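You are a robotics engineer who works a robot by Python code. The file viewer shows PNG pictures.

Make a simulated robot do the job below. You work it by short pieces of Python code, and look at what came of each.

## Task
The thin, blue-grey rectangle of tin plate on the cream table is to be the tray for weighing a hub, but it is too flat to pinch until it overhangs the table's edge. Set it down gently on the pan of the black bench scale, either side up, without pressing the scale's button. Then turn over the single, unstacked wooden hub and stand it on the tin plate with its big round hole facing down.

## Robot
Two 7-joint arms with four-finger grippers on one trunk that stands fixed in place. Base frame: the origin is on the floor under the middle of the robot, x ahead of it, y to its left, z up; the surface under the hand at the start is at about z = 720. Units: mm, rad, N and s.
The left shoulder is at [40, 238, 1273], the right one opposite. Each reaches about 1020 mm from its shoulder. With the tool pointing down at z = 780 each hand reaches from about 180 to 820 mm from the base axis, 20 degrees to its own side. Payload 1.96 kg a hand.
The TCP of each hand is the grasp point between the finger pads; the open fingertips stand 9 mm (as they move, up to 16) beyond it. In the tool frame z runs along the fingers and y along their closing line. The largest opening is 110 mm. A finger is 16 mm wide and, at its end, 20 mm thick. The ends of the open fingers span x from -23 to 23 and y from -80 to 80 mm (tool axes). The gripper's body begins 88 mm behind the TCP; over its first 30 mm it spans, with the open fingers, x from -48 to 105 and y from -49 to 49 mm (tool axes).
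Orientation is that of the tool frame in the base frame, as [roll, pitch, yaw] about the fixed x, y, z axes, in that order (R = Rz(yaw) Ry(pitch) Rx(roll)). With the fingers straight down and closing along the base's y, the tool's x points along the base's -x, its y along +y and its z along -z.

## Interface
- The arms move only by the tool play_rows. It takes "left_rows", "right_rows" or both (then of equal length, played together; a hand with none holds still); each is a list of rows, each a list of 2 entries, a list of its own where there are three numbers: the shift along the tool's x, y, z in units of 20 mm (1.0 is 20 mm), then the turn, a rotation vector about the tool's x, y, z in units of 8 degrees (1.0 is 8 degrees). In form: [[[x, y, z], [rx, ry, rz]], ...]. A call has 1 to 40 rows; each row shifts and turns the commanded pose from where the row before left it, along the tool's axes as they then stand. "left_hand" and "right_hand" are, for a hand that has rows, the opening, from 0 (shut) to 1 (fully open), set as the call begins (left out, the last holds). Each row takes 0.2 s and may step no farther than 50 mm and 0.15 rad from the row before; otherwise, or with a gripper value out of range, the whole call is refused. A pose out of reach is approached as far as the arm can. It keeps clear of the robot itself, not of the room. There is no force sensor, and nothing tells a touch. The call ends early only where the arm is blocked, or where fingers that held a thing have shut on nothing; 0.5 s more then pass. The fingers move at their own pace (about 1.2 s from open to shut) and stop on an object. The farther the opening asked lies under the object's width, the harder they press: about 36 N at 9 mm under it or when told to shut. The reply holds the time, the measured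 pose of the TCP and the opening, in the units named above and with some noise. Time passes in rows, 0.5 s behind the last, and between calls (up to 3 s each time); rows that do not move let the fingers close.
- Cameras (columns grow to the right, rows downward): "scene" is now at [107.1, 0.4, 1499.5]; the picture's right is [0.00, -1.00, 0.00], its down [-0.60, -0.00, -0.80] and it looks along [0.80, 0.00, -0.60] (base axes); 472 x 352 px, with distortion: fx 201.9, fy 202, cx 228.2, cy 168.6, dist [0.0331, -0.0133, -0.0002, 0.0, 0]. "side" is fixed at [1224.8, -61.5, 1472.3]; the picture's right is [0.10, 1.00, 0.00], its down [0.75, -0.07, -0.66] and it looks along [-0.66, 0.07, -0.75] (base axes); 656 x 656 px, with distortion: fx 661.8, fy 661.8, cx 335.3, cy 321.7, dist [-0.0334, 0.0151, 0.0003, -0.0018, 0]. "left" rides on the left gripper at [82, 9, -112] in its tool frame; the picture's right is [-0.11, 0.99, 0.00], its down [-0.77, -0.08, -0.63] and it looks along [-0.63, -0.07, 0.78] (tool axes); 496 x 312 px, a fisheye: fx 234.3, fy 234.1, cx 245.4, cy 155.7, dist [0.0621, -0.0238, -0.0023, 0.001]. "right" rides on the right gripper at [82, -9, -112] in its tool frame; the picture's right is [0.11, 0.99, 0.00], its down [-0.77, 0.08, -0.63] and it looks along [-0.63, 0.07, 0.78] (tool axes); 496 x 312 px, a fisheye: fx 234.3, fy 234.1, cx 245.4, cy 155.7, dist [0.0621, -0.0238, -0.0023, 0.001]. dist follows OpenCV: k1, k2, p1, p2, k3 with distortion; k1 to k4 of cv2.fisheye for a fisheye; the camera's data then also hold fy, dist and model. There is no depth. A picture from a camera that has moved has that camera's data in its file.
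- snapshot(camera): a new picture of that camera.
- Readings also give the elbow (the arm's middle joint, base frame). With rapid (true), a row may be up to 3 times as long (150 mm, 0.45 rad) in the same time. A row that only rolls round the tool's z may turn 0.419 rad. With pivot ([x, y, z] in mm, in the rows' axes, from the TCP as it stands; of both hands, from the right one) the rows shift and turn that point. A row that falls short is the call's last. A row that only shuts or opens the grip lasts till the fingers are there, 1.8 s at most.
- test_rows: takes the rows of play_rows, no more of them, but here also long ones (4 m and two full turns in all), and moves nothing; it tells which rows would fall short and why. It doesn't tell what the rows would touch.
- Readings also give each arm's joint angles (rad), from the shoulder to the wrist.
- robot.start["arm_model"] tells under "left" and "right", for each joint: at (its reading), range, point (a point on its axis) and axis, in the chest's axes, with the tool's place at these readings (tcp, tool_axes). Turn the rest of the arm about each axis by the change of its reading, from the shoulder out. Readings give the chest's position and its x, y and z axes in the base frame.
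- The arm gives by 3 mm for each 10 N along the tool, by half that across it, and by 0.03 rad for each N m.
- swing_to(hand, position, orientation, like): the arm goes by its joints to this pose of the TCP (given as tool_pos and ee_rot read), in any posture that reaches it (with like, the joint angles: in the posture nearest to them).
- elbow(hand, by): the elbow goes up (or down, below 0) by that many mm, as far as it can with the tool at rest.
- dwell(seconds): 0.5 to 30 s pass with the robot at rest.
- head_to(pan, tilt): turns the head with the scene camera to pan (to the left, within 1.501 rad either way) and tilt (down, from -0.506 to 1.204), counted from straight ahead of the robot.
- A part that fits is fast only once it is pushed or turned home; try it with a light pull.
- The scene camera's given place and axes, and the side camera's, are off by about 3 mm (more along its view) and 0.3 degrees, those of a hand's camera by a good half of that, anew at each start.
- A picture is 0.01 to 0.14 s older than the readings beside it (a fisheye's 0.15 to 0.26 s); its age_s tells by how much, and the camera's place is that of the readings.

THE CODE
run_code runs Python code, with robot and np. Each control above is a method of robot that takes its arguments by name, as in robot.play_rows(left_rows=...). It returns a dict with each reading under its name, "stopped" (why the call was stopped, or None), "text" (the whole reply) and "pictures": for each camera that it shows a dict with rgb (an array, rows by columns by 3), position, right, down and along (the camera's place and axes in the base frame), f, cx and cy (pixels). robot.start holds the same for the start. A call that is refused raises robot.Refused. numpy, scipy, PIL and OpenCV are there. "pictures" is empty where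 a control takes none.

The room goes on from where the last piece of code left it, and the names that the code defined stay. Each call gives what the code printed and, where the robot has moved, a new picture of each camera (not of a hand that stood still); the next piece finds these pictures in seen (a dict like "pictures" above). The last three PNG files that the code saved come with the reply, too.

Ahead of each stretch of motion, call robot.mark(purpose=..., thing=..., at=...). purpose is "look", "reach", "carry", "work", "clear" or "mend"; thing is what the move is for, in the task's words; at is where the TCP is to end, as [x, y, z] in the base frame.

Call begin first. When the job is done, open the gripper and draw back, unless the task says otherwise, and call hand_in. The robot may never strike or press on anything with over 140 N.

Request:
begin()

```text
The code runs in /workdir/runs/start0.
clock: 0.0
left_tool_pos: [593.8, 311.1, 971.9]
left_ee_rot: [3.141, 0.0, -3.139]
left_width: 110.2
left_joint angles: [1.141, 0.819, -1.124, 1.735, 2.053, -2.155, 1.58]
left_elbow: [340.1, 542.5, 1150.2]
right_tool_pos: [714.4, -258.1, 990.1]
right_ee_rot: [3.141, 0.0, -3.141]
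right_width: 109.9
right_joint angles: [1.607, 0.562, -1.799, 1.26, 2.162, -1.653, 1.183]
right_elbow: [431.1, -443.9, 1282.6]
chest position: [-0.9, 0.3, 1272.9]
chest axes: [[1.0, 0.0, 0.0], [0.0, 1.0, 0.0], [0.0, 0.0, 1.0]]
head pan, tilt: [0.005, 0.641]
at 0 s; pictures: scene, right, left, side
```

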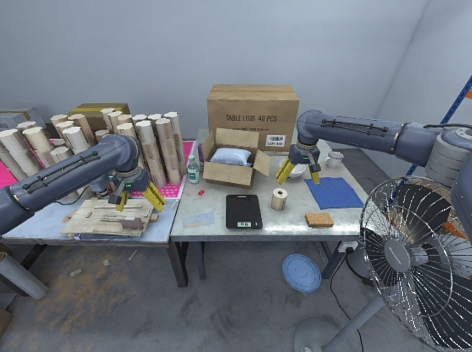

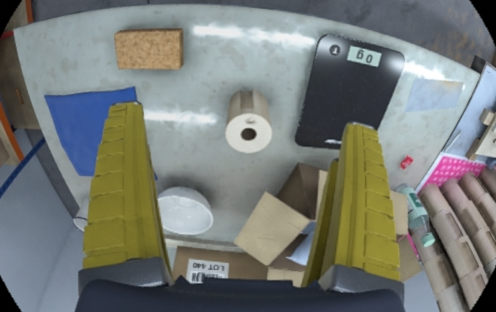

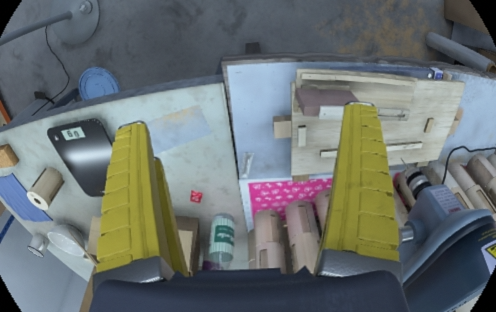

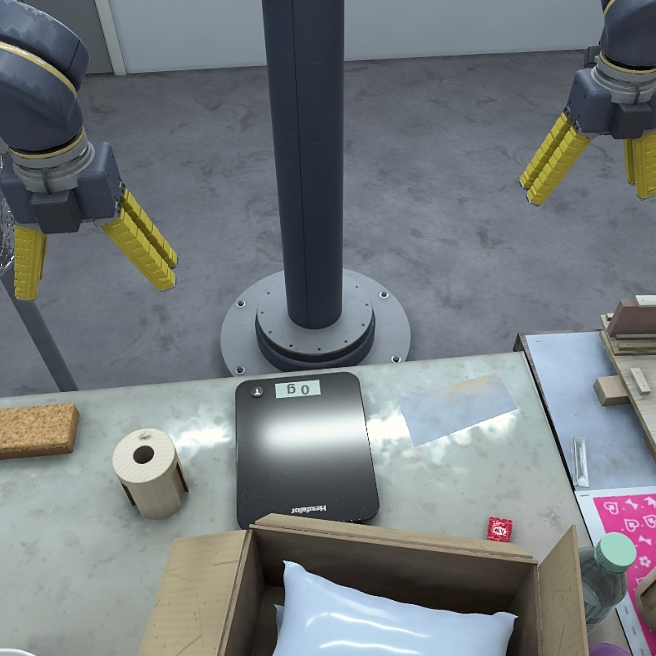

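```python
import cv2, pprint
from PIL import Image
S=robot.start
print(S.keys())
pprint.pprint({k:v for k,v in S.items() if k not in('pictures','text')})
for k,p in S['pictures'].items():
    print(k,{a:(b if a!='rgb' else b.shape) for a,b in p.items()})
def crop(p,box,sc,name):
    im=Image.fromarray(p['rgb'] if isinstance(p,dict) else p).crop(box); im=im.resize((int(im.width*sc),int(im.height*sc)),Image.BICUBIC); im.save(name)
P=S['pictures']
crop(P['side'],(80,400,240,540),6,'a.png')
crop(P['side'],(360,320,600,480),5,'b.png')
crop(P['right'],(200,70,300,170),8,'c.png')
```

```text
dict_keys(['stopped', 'text', 'clock', 'left_tool_pos', 'left_ee_rot', 'left_width', 'left_joint angles', 'left_elbow', 'right_tool_pos', 'right_ee_rot', 'right_width', 'right_joint angles', 'right_elbow', 'chest position', 'chest axes', 'head pan, tilt', 'pictures', 'arm_model'])
{'arm_model': {'left': {'at': [1.14145,
                               0.81856,
                               -1.12329,
                               1.73538,
                               2.05268,
                               -2.15601,
                               1.57987],
                        'axis': [[0.0, -1.0, 0.0],
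                                 [0.4163, 0.0, 0.9092],
                                 [-0.6213, -0.7302, 0.2844],
                                 [-0.0881, -0.2956, -0.9512],
                                 [-0.6664, 0.7273, -0.1643],
                                 [-0.8661, 0.0071, 0.4999],
                                 [-0.0004, 0.0002, 1.0]],
                        'point': [[40.0, 161.1, 0.0],
                                  [40.0, 238.3, 0.0],
                                  [122.5, 335.2, -37.8],
                                  [340.7, 541.0, -121.9],
                                  [438.4, 481.6, -112.5],
                                  [594.0, 311.7, -74.1],
                                  [594.1, 311.7, -129.1]],
                        'range': [[-1.15192, 2.96706],
                                  [-0.40143, 2.56563],
                                  [-2.56563, 2.56563],
                                  [0.03491, 2.51327],
                                  [-2.86234, 2.86234],
                                  [-2.86234, 2.86234],
                                  [-3.00197, 3.00197]],
                        'slides': [False,
                                   False,
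                                   False,
                                   False,
                                   False,
                                   False,
                                   False],
                        'tcp': [594.1, 311.7, -302.0],
                        'tool_axes': [[-1.0, -0.0009, -0.0004],
                                      [-0.0009, 1.0, -0.0002],
                                      [0.0004, -0.0002, -1.0]]},
               'right': {'at': [1.60727,
                                0.56147,
                                -1.79961,
                                1.25943,
                                2.16281,
                                -1.65318,
                                1.18368],
                         'axis': [[0.0, -1.0, 0.0],
                                  [0.0365, 0.0, -0.9993],
                                  [0.8459, -0.5325, 0.0309],
                                  [0.0851, 0.1919, 0.9777],
                                  [0.7604, 0.6216, -0.1882],
                                  [0.8019, -0.3276, -0.4997],
                                  [0.0005, -0.0002, -1.0]],
                         'point': [[40.0, -161.1, 0.0],
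                                   [40.0, -238.3, 0.0],
                                   [152.3, -309.0, 4.1],
                                   [431.7, -446.7, 6.8],
                                   [536.6, -403.5, -10.8],
                                   [714.2, -258.3, -54.8],
                                   [714.3, -258.3, -109.8]],
                         'range': [[-1.15192, 2.96706],
                                   [-0.40143, 2.56563],
                                   [-2.56563, 2.56563],
                                   [0.03491, 2.51327],
                                   [-2.86234, 2.86234],
                                   [-2.86234, 2.86234],
                                   [-3.00197, 3.00197]],
                         'slides': [False,
                                    False,
                                    False,
                                    False,
                                    False,
                                    False,
                                    False],
                         'tcp': [714.3, -258.3, -282.6],
                         'tool_axes': [[-1.0, 0.0007, -0.0005],
                                       [0.0007, 1.0, -0.0002],
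                                       [0.0005, -0.0002, -1.0]]}},
 'chest axes': [[1.0, 0.0, 0.0], [0.0, 1.0, 0.0], [0.0, 0.0, 1.0]],
 'chest position': [-0.9, 0.3, 1272.9],
 'clock': 0.0,
 'head pan, tilt': [0.005, 0.641],
 'left_ee_rot': [3.141, 0.0, -3.139],
 'left_elbow': [340.1, 542.5, 1150.2],
 'left_joint angles': [1.141, 0.819, -1.124, 1.735, 2.053, -2.155, 1.58],
 'left_tool_pos': [593.8, 311.1, 971.9],
 'left_width': 110.2,
 'right_ee_rot': [3.141, 0.0, -3.141],
 'right_elbow': [431.1, -443.9, 1282.6],
 'right_joint angles': [1.607, 0.562, -1.799, 1.26, 2.162, -1.653, 1.183],
 'right_tool_pos': [714.4, -258.1, 990.1],
 'right_width': 109.9,
 'stopped': None}
scene {'position': array([1.0710e+02, 4.0000e-01, 1.4995e+03]), 'right': array([ 0.0047, -1.    ,  0.    ]), 'down': array([-0.5981, -0.0028, -0.8014]), 'along': array([ 0.8014,  0.0037, -0.5981]), 'f': 201.9, 'cx': 228.2, 'cy': 168.6, 'fy': 202.0, 'dist': array([ 0.0331, -0.0133, -0.0002,  0.    ,  0.    ]), 'model': 'radial', 'age_s': 0.026, 'rgb': (352, 472, 3)}
right {'position': array([ 631.4, -266.5, 1103.8]), 'right': array([-1.069e-01,  9.943e-01,  8.000e-04]), 'down': array([0.7717, 0.0825, 0.6305]), 'along': array([ 0.6269,  0.068 , -0.7761]), 'f': 234.3, 'cx': 245.4, 'cy': 155.7, 'fy': 234.1, 'dist': array([ 0.0621, -0.0238, -0.0023,  0.001 ]), 'model': 'fisheye', 'age_s': 0.211, 'rgb': (312, 496, 3)}
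left {'position': array([ 510.9,  320.5, 1083.1]), 'right': array([ 0.1054,  0.9944, -0.    ]), 'down': array([ 0.7717, -0.0817,  0.6307]), 'along': array([ 0.6272, -0.0666, -0.776 ]), 'f': 234.3, 'cx': 245.4, 'cy': 155.7, 'fy': 234.1, 'dist': array([ 0.0621, -0.0238, -0.0023,  0.001 ]), 'model': 'fisheye', 'age_s': 0.247, 'rgb': (312, 496, 3)}
side {'position': array([1224.8,  -61.5, 1472.3]), 'right': array([0.0986, 0.9951, 0.    ]), 'down': array([ 0.7456, -0.0738, -0.6623]), 'along': array([-0.6591,  0.0653, -0.7492]), 'f': 661.8, 'cx': 335.3, 'cy': 321.7, 'fy': 661.8, 'dist': array([-0.0334,  0.0151,  0.0003, -0.0018,  0.    ]), 'model': 'radial', 'age_s': 0.118, 'rgb': (656, 656, 3)}
at 0 s; pictures: a.png, b.png, c.png
```

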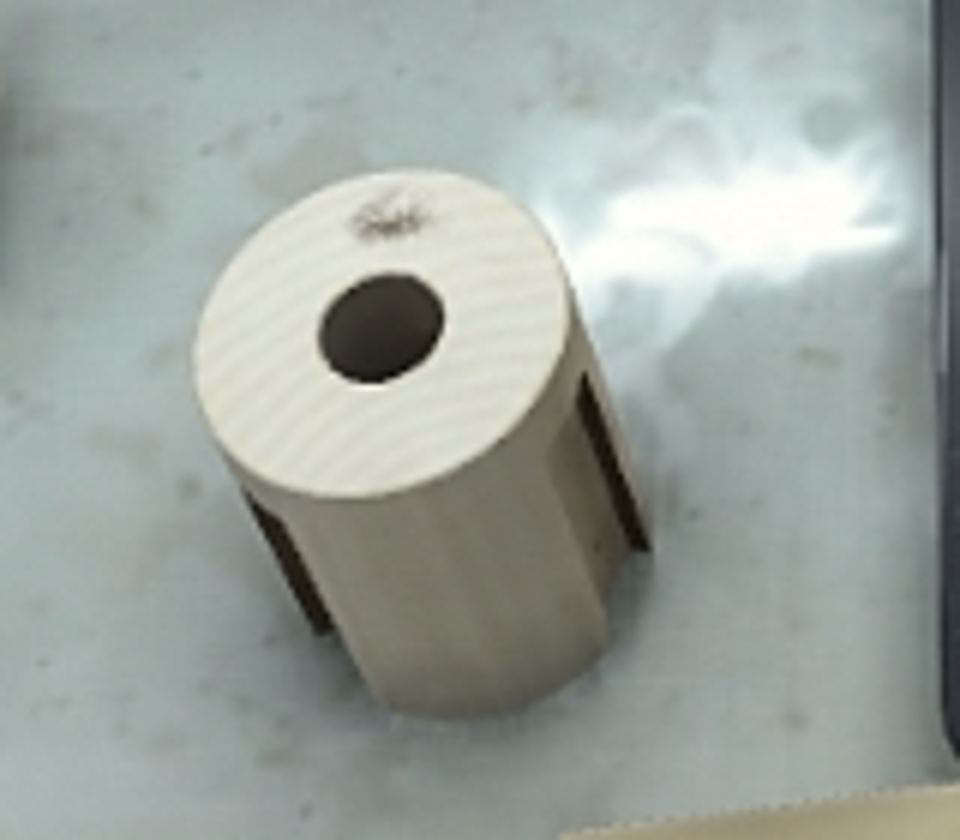

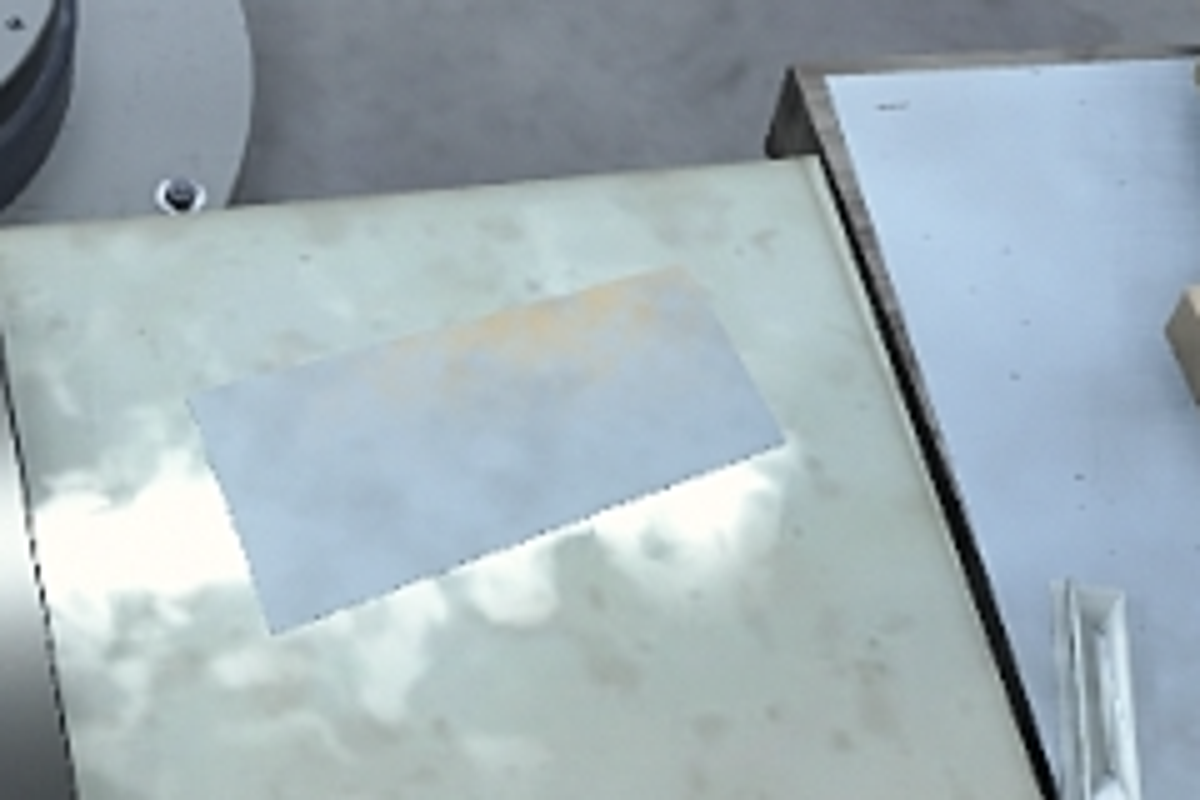

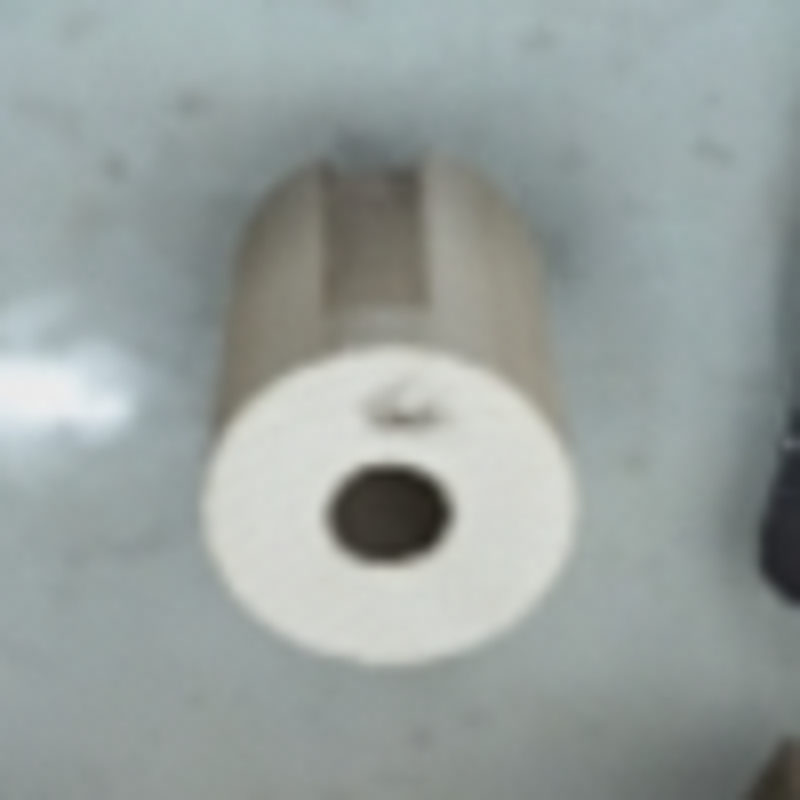

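```python
from scipy.spatial.transform import Rotation as Rot
from scipy.optimize import least_squares
np.set_printoptions(precision=2,suppress=True)
def KD(p): return np.array([[p['f'],0,p['cx']],[0,p.get('fy',p['f']),p['cy']],[0,0,1.]]),np.array(p['dist'],float)
def RC(p): return np.array([p['right'],p['down'],p['along']],float)
def ray(p,uv):
    K,D=KD(p); x=np.array([[uv]],float)
    n=(cv2.fisheye.undistortPoints(x,K,D) if p['model']=='fisheye' else cv2.undistortPoints(x,K,D))[0,0]
    d=RC(p).T@np.array([n[0],n[1],1]); return np.array(p['position'],float),d/np.linalg.norm(d)
def proj(p,X):
    K,D=KD(p); X=np.atleast_2d(np.array(X,float)); c=((X-p['position'])@RC(p).T).reshape(-1,1,3)
    f=cv2.fisheye.projectPoints if p['model']=='fisheye' else cv2.projectPoints
    return f(np.ascontiguousarray(c),np.zeros(3),np.zeros(3),K,D)[0].reshape(-1,2)
def onz(p,uv,z):
    o,d=ray(p,uv); return o+d*(z-o[2])/d[2]
def tri(*obs):
    A=np.zeros((3,3));b=np.zeros(3)
    for p,uv in obs:
        o,d=ray(p,uv);M=np.eye(3)-np.outer(d,d);A+=M;b+=M@o
    X=np.linalg.solve(A,b)
    return X,[np.round(proj(p,X)[0]-uv,1) for p,uv in obs]
def uc(box,sc,xy): return (box[0]+(xy[0]+.5)/sc-.5, box[1]+(xy[1]+.5)/sc-.5)
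print('hub top',tri((P['side'],uc((80,400),6,(381,327))),(P['right'],uc((200,70),8,(389,513)))))
for xy in [(188,399),(679,265),(786,442),(274,636),(0,226),(400,192),(818,156),(1055,795)]:
    print(xy,onz(P['side'],uc((360,320),5,xy),720))
crop(P['left'],(130,60,270,220),6,'a.png')
crop(P['right'],(280,10,496,180),5,'b.png')
crop(P['scene'],(160,170,370,260),6,'c.png')
```

```text
hub top (array([ 823.08, -240.76,  813.76]), [array([-0.7,  0.1]), array([ 0.5, -0.1])])
(188, 399) [713.36  74.8  720.  ]
(679, 265) [681.76 221.61 720.  ]
(786, 442) [743.88 235.31 720.  ]
(274, 636) [789.51  85.22 720.  ]
(0, 226) [648.56  30.65 720.  ]
(400, 192) [647.74 147.61 720.  ]
(818, 156) [646.76 272.67 720.  ]
(1055, 795) [855.12 273.71 720.  ]
at 0 s; pictures: a.png, b.png, c.png
```

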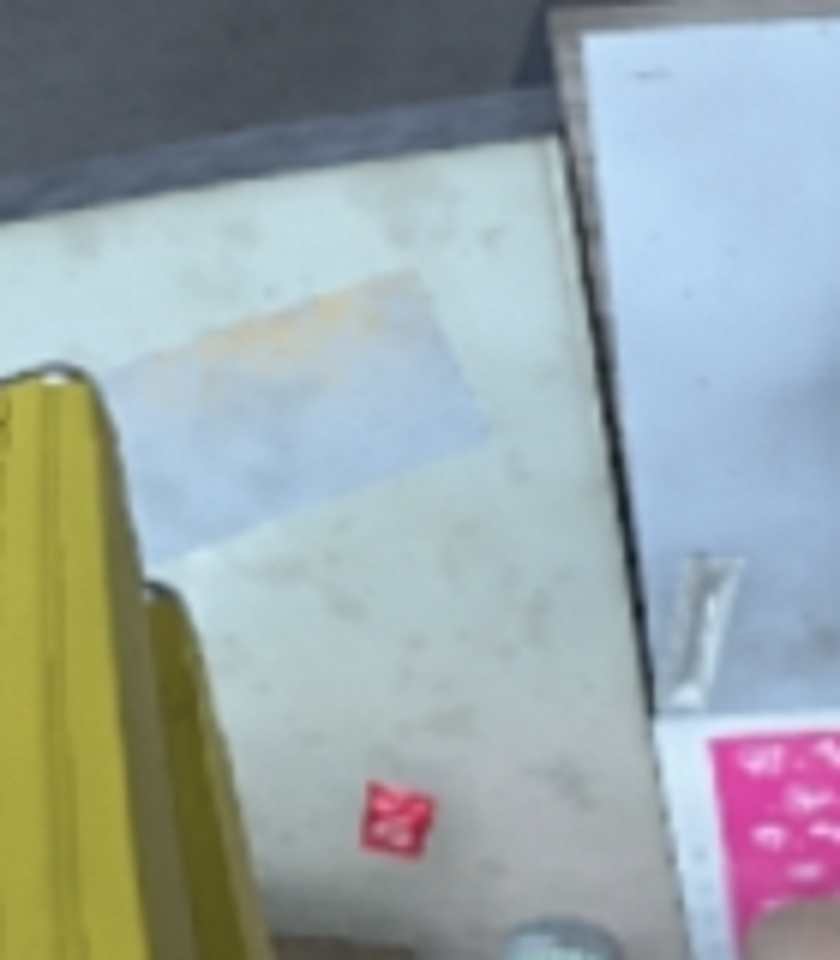

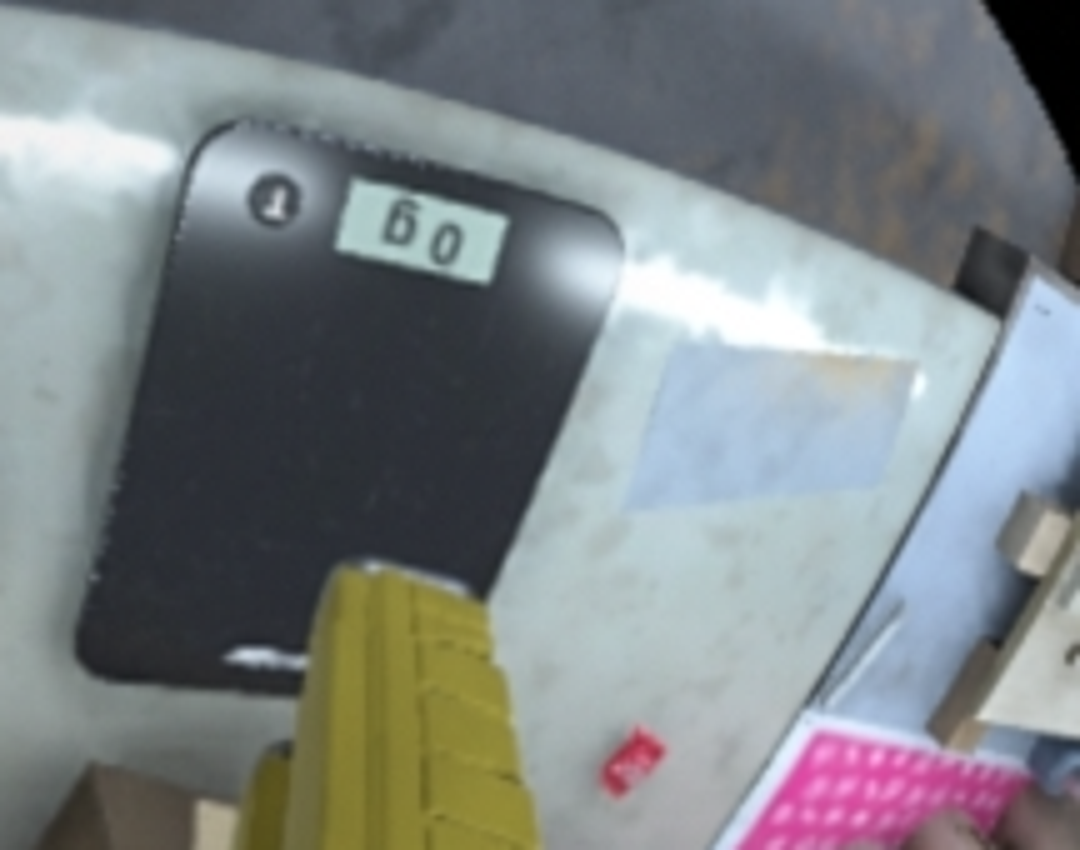

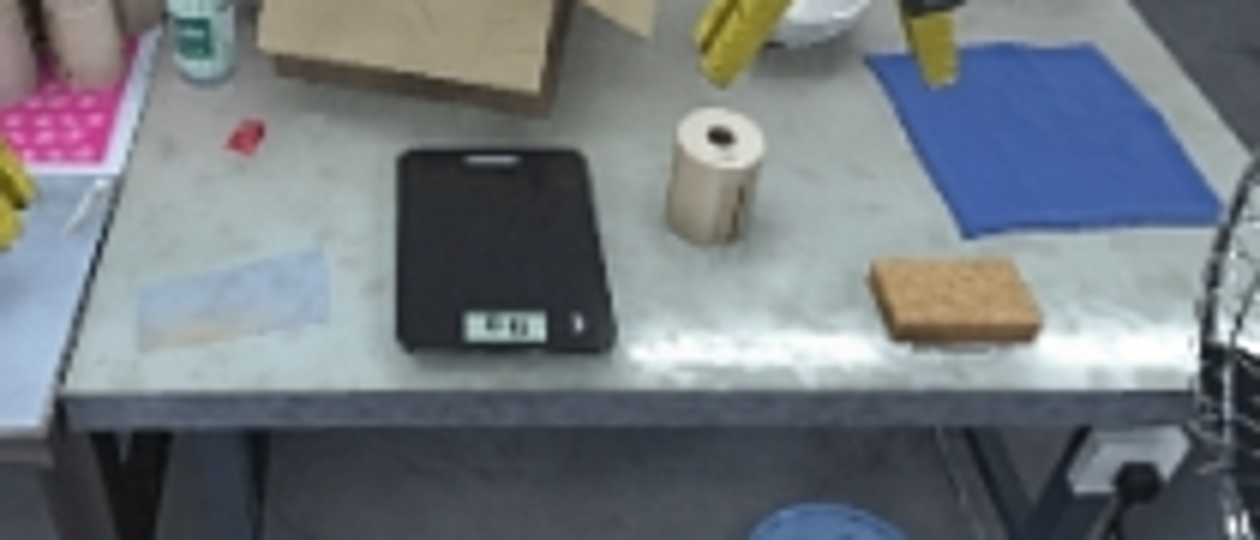

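```python
sd=lambda xy:(P['side'],uc((360,320),5,xy))
lf=lambda xy:(P['left'],uc((130,60),6,xy))
rt=lambda xy:(P['right'],uc((280,10),5,xy))
sn=lambda xy:(P['scene'],uc((160,170),6,xy))
print('c1',tri(sd((188,399)),rt((673,343))))
print('c2',tri(sd((679,265)),lf((413,267)),rt((918,362))))
print('c3',tri(sd((786,442)),lf((491,437)),rt((879,486))))
print('c4',tri(sd((274,636)),rt((626,512)),sn((325,251))))
print('tablecorner',tri(sd((818,156)),lf((558,133)),rt((1001,322)),sn((62,393))))
print('sachet',tri((P['side'],(500,529)),lf((398,820)),rt((633,762))))
crop(P['side'],(220,350,400,550),5,'a.png')
crop(P['side'],(120,480,656,656),2.4,'b.png')
crop(P['scene'],(150,70,400,260),5,'c.png')
```

```text
c1 (array([713.05,  74.63, 718.93]), [array([-0.2,  0.2]), array([ 0.2, -0. ])])
c2 (array([682.06, 221.02, 720.06]), [array([-0.4,  0.2]), array([0.2, 0.4]), array([ 0.2, -0.2])])
c3 (array([743.82, 233.62, 720.14]), [array([-1.2, -0. ]), array([0.8, 0.7]), array([ 0.2, -0.4])])
c4 (array([789.14,  81.15, 723.2 ]), [array([-2.9, -1.3]), array([-1.2,  0.6]), array([-1.1, -0. ])])
tablecorner (array([648.75, 267.21, 722.49]), [array([-2.9,  0.3]), array([-0.9,  2.2]), array([0. , 0.6]), array([-1.4,  0.8])])
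sachet (array([912.84, 163.19, 725.56]), [array([-2.2, -0.2]), array([1. , 0.9]), array([ 0.2, -0.6])])
at 0 s; pictures: a.png, b.png, c.png
```

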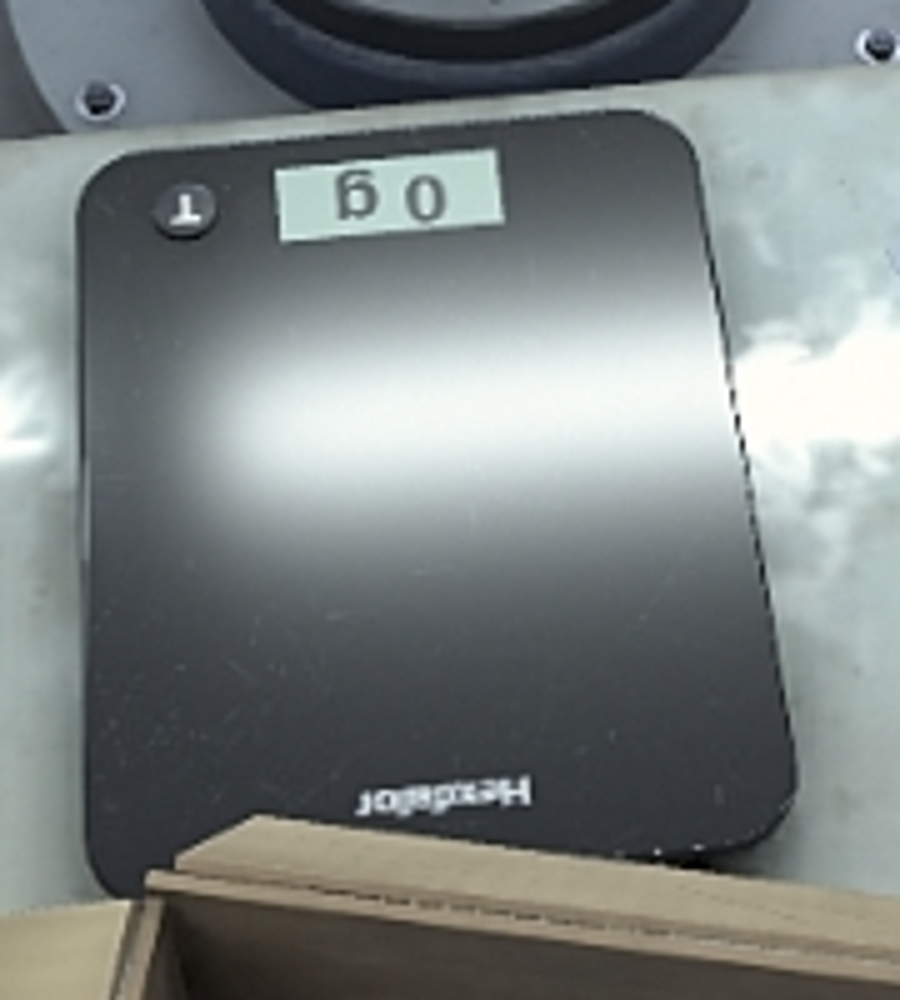

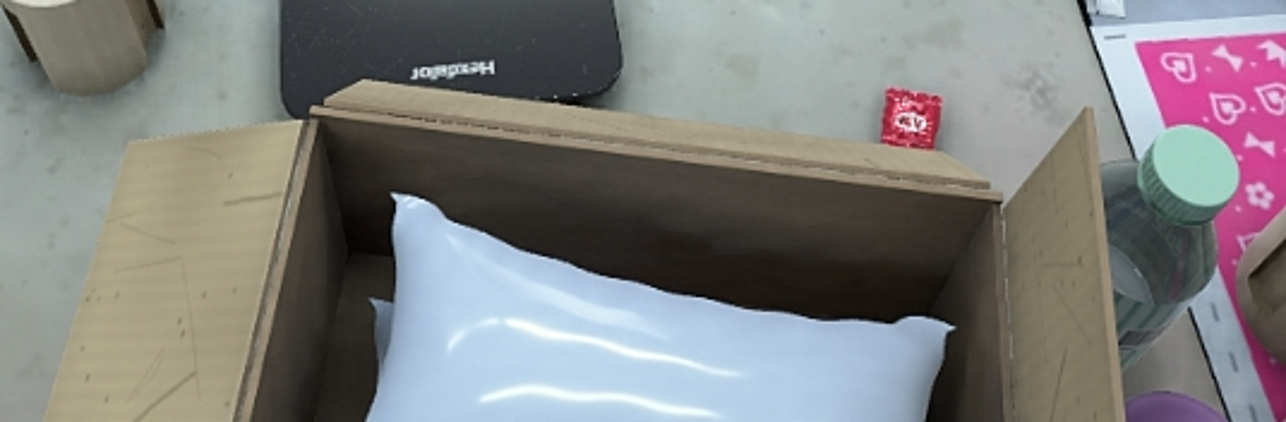

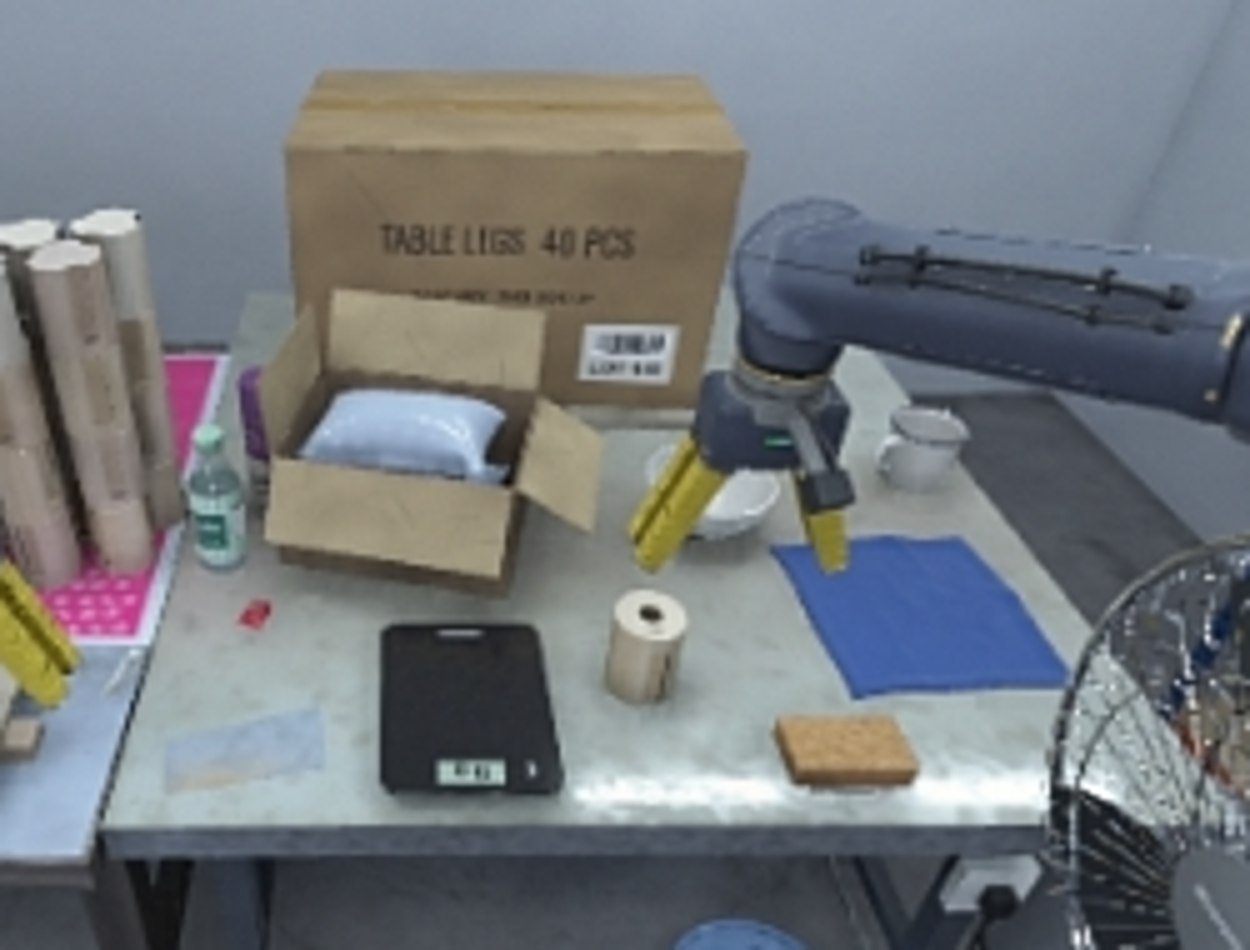

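```python
sa=lambda xy:(P['side'],uc((220,350),5,xy))
sb=lambda xy:(P['side'],uc((120,480),2.4,xy))
sc_=lambda xy:(P['scene'],uc((150,70),5,xy))
for a,b in [((273,169),(353,178)),((497,149),(509,215)),((504,222),(490,285)),((280,242),(334,250)),((186,209),(275,200))]:
    print(tri(sa(a),rt(b)))
print('flap', tri(sb((359,79)),sc_((502,578))), tri(sb((945,152)),sc_((264,541))),tri(sb((128,141)),sc_((594,534))),tri(sb((311,107)),sc_((514,487))))
print('bottle',tri(sb((1193,170)),sc_((208,431))))
def topview(p,z,x0,x1,y0,y1,s=2,name='t.png',grid=50):
    xs=np.arange(x1,x0,-1/s); ys=np.arange(y1,y0,-1/s)
    X,Y=np.meshgrid(xs,ys,indexing='ij')
    uv=proj(p,np.c_[X.ravel(),Y.ravel(),np.full(X.size,z)]).reshape(*X.shape,2).astype(np.float32)
    im=cv2.remap(p['rgb'],uv[...,0],uv[...,1],cv2.INTER_CUBIC).copy()
    raw=im.copy()
    if grid:
        ov=im.copy()
        for x in range(int(np.ceil(x0/grid))*grid,int(x1),grid):
            r=int((x1-x)*s); cv2.line(ov,(0,r),(im.shape[1],r),(255,0,0),1); cv2.putText(ov,str(x),(2,r-2),0,.45,(255,0,0),1)
        for y in range(int(np.ceil(y0/grid))*grid,int(y1),grid):
            c=int((y1-y)*s); cv2.line(ov,(c,0),(c,im.shape[0]),(255,0,0),1); cv2.putText(ov,str(y),(c+2,12),0,.45,(255,0,0),1)
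        im=cv2.addWeighted(im,.5,ov,.5,0)
    if name: Image.fromarray(im).save(name)
    return raw
topview(P['side'],720,600,950,-330,320,2,'a.png')
topview(P['side'],742,620,950,-200,100,3,'b.png')
```

```text
(array([683.12, -92.18, 738.06]), [array([-0.3,  0.2]), array([ 0.3, -0. ])])
(array([681.64, -30.7 , 736.78]), [array([-0.3,  0.3]), array([ 0.4, -0.1])])
(array([707.15, -30.6 , 738.54]), [array([-0.1,  0.1]), array([ 0.2, -0. ])])
(array([707.9 , -91.49, 738.28]), [array([-0.5,  0.4]), array([ 0.5, -0.1])])
(array([ 695.47, -116.53,  739.37]), [array([-0.6,  0.4]), array([ 0.7, -0.1])])
flap (array([ 900.28, -105.36,  799.8 ]), [array([-4., -0.]), array([-0.8,  0. ])]) (array([961.25, 149.06, 800.13]), [array([-3.7,  0.5]), array([-0.7, -0.2])]) (array([ 933.58, -201.66,  831.44]), [array([-5.1, -0.3]), array([-1. ,  0.1])]) (array([ 949.59, -118.11,  881.28]), [array([-2.9, -0.1]), array([-0.5,  0. ])])
bottle (array([1019.  ,  206.05,  905.31]), [array([-3. ,  0.6]), array([-0.5, -0.2])])
at 0 s; pictures: a.png, b.png
```

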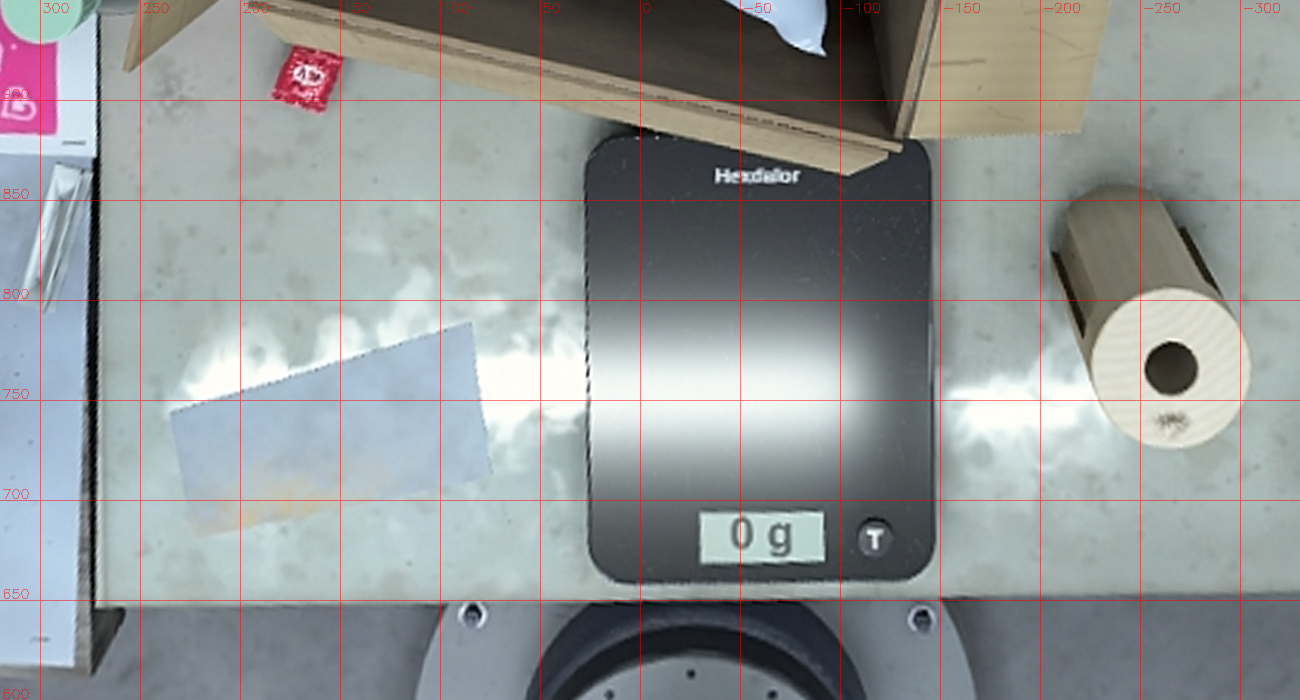

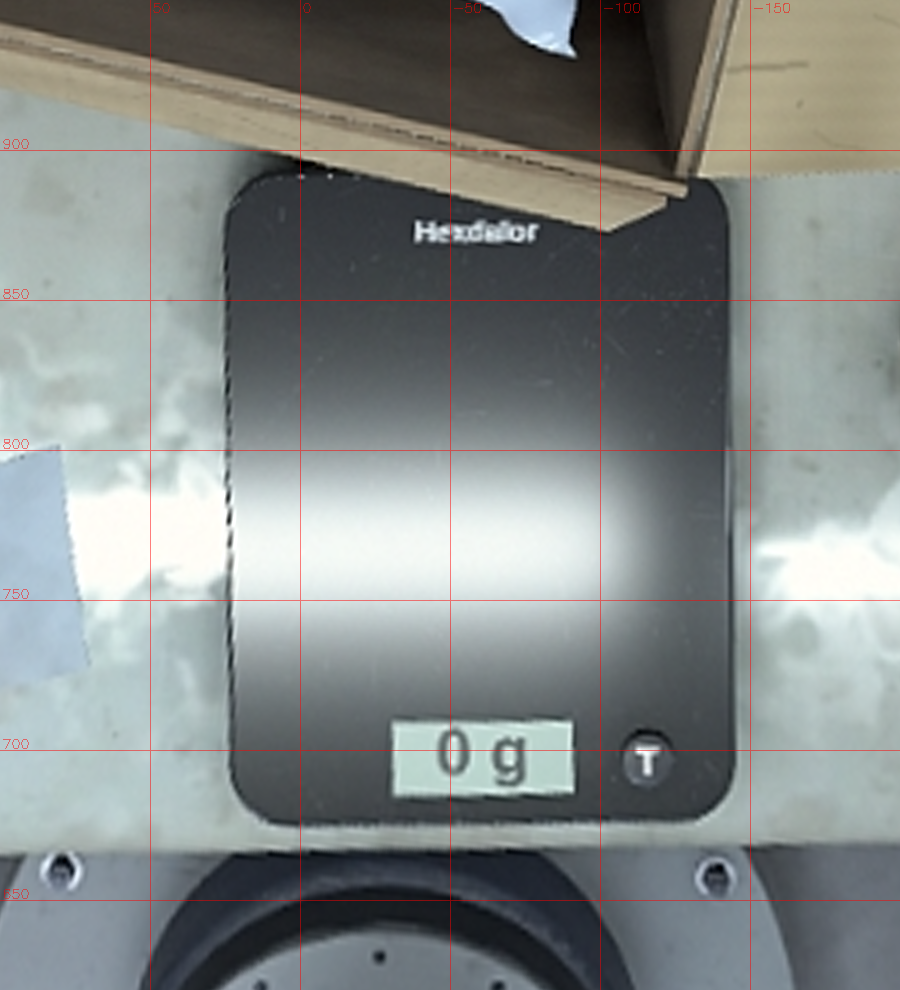

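```python
crop(P['side'],(0,100,200,320),5,'a.png')
crop(P['side'],(500,20,656,220),5,'b.png')
crop(P['right'],(60,80,440,312),3.3,'c.png')
```

```text
at 0 s; pictures: a.png, b.png, c.png
```

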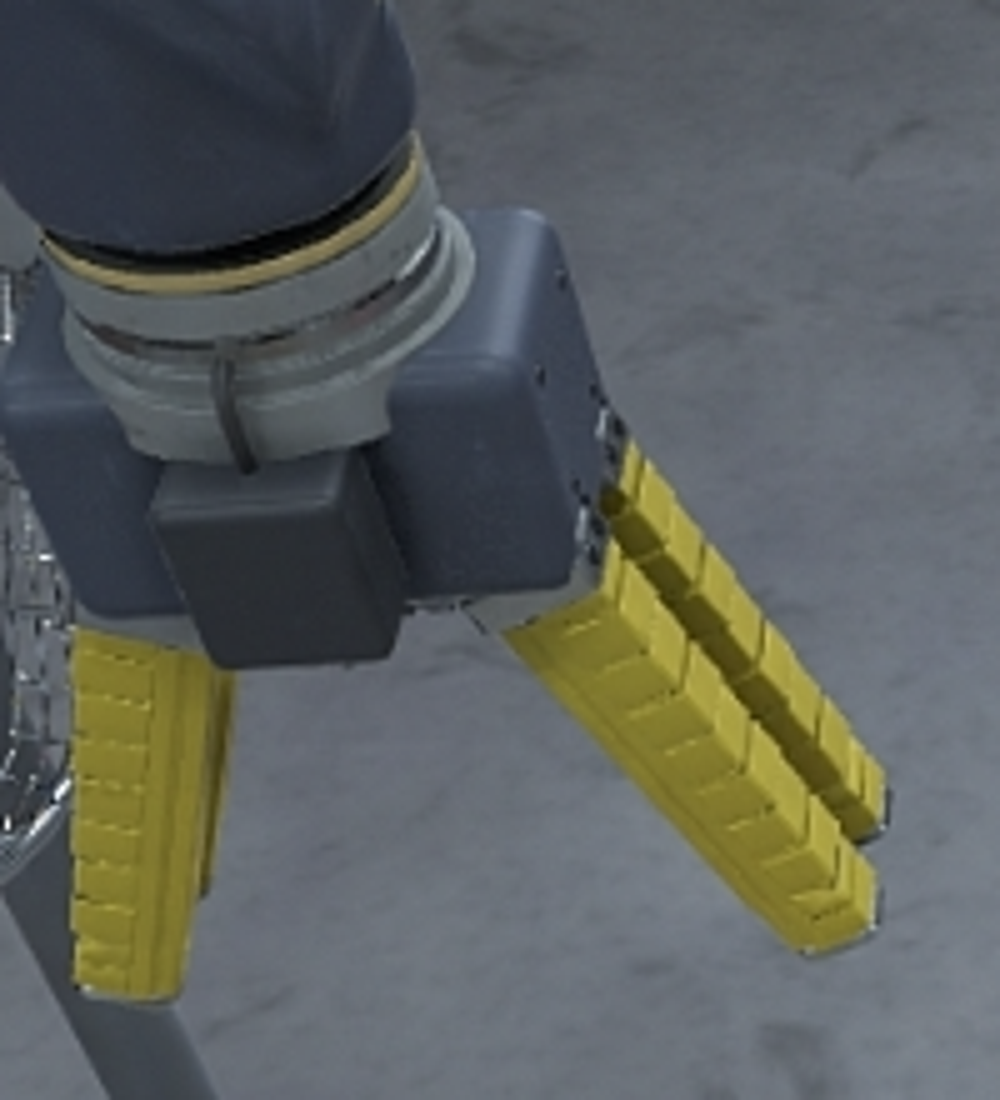

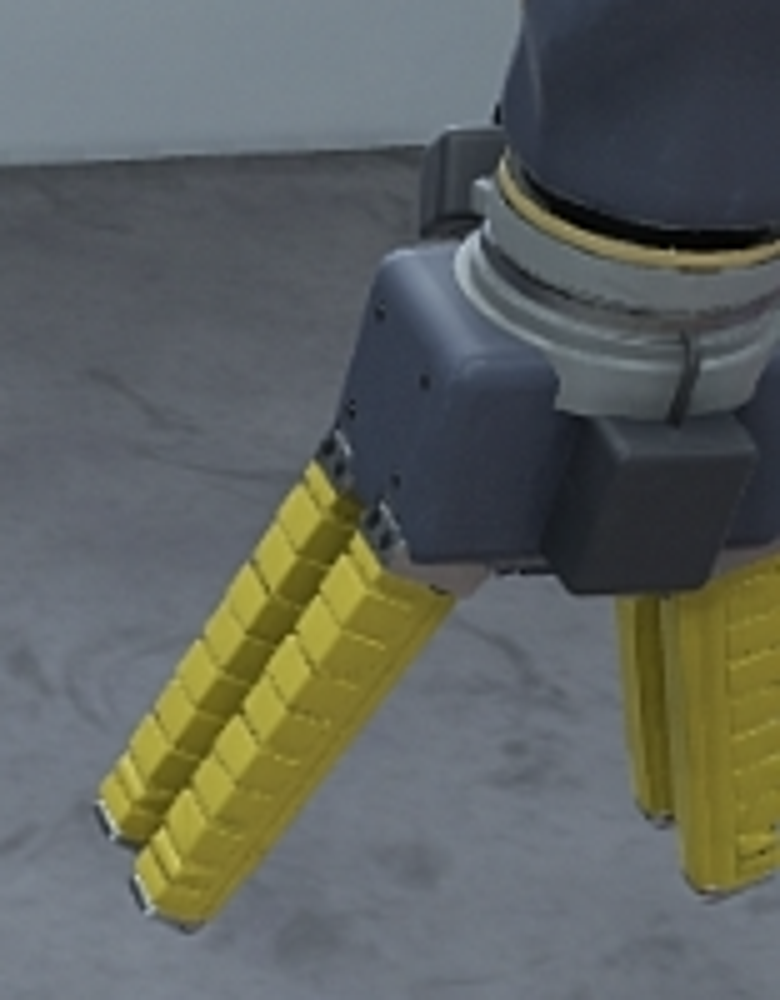

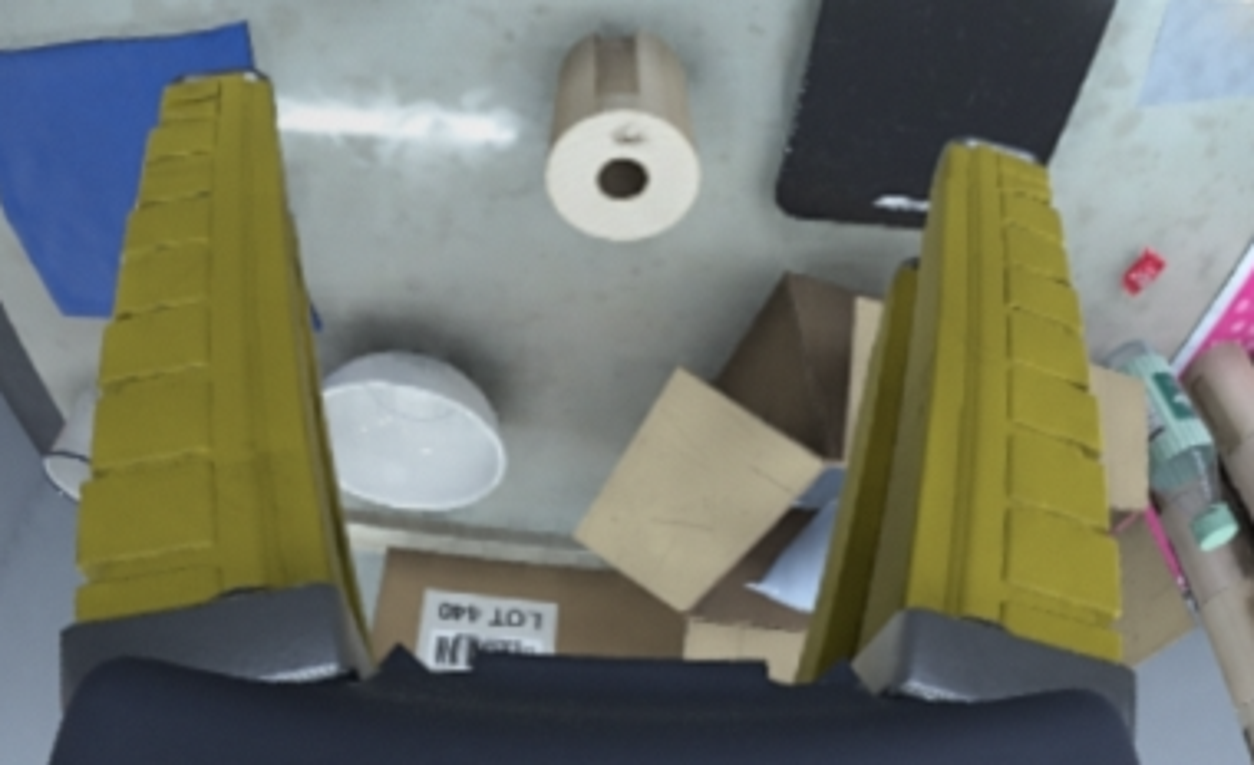

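```python
def RM(rpy): return Rot.from_euler('xyz',rpy).as_matrix()
def planeview(p,O,U,V,u0,u1,v0,v1,s=5,name='t.png',grid=10,lab=20):
    us=np.arange(u0,u1,1/s); vs=np.arange(v1,v0,-1/s)
    Vv,Uu=np.meshgrid(vs,us,indexing='ij')
    X=np.array(O,float)+Uu.reshape(-1,1)*np.array(U,float)+Vv.reshape(-1,1)*np.array(V,float)
    uv=proj(p,X).reshape(*Uu.shape,2).astype(np.float32)
    im=cv2.remap(p['rgb'],uv[...,0],uv[...,1],cv2.INTER_CUBIC).copy(); ov=im.copy()
    for v in range(int(np.ceil(v0/grid))*grid,int(v1),grid):
        r=int((v1-v)*s); cv2.line(ov,(0,r),(im.shape[1],r),(255,0,0),1)
        if v%lab==0: cv2.putText(im,str(v),(2,r-2),0,.45,(255,0,0),1);cv2.putText(ov,str(v),(2,r-2),0,.45,(255,0,0),1)
    for u in range(int(np.ceil(u0/grid))*grid,int(u1),grid):
        c=int((u-u0)*s); cv2.line(ov,(c,0),(c,im.shape[0]),(255,0,0),1)
        if u%lab==0: cv2.putText(im,str(u),(c+2,12),0,.45,(255,0,0),1);cv2.putText(ov,str(u),(c+2,12),0,.45,(255,0,0),1)
    Image.fromarray(cv2.addWeighted(im,.7,ov,.3,0)).save(name)
R0=RM(S['right_ee_rot']);p0=np.array(S['right_tool_pos'])
planeview(P['right'],p0+23*R0[:,0],R0[:,1],R0[:,2],-100,100,-110,30,6,'a.png')
planeview(P['side'],p0-23*R0[:,0],R0[:,1],R0[:,2],-100,100,-180,30,5,'b.png')
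AM=S['arm_model'];CH=np.array(S['chest position'])
def fk(h,q,pts=False):
    m=AM[h];R=np.eye(3);t=np.zeros(3);J=[]
    for i in range(7):
        a=np.array(m['axis'][i]);a=a/np.linalg.norm(a);c=np.array(m['point'][i])
        J.append(R@c+t+CH)
        Ri=Rot.from_rotvec(a*(q[i]-m['at'][i])).as_matrix()
        t=R@(c-Ri@c)+t;R=R@Ri
    p=R@np.array(m['tcp'])+t+CH;T=R@np.array(m['tool_axes']).T
    return (p,T,np.array(J)) if pts else (p,T)
def ik(h,p,T,q0,w=0.3):
    rg=np.array(AM[h]['range']);q0=np.clip(q0,rg[:,0]+.03,rg[:,1]-.03)
    def f(q):
        pp,TT=fk(h,q);return np.r_[pp-p,300*Rot.from_matrix(TT@T.T).as_rotvec(),w*(q-q0)]
    r=least_squares(f,q0,bounds=(rg[:,0]+.02,rg[:,1]-.02),max_nfev=60)
    return r.x,np.linalg.norm(r.fun[:6])
print(fk('left',S['left_joint angles'],True))
crop(P['scene'],(300,120,472,352),5,'c.png')
```

```text
(array([592.9 , 312.15, 970.37]), array([[-1., -0., -0.],
       [-0.,  1., -0.],
       [ 0., -0., -1.]]), array([[  39.1 ,  161.4 , 1272.9 ],
       [  39.1 ,  238.6 , 1272.9 ],
       [ 121.54,  335.54, 1235.08],
       [ 339.62,  541.44, 1150.9 ],
       [ 437.37,  482.08, 1160.15],
       [ 593.1 ,  312.25, 1198.27],
       [ 593.13,  312.22, 1143.27]]))
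at 0 s; pictures: a.png, b.png, c.png
```

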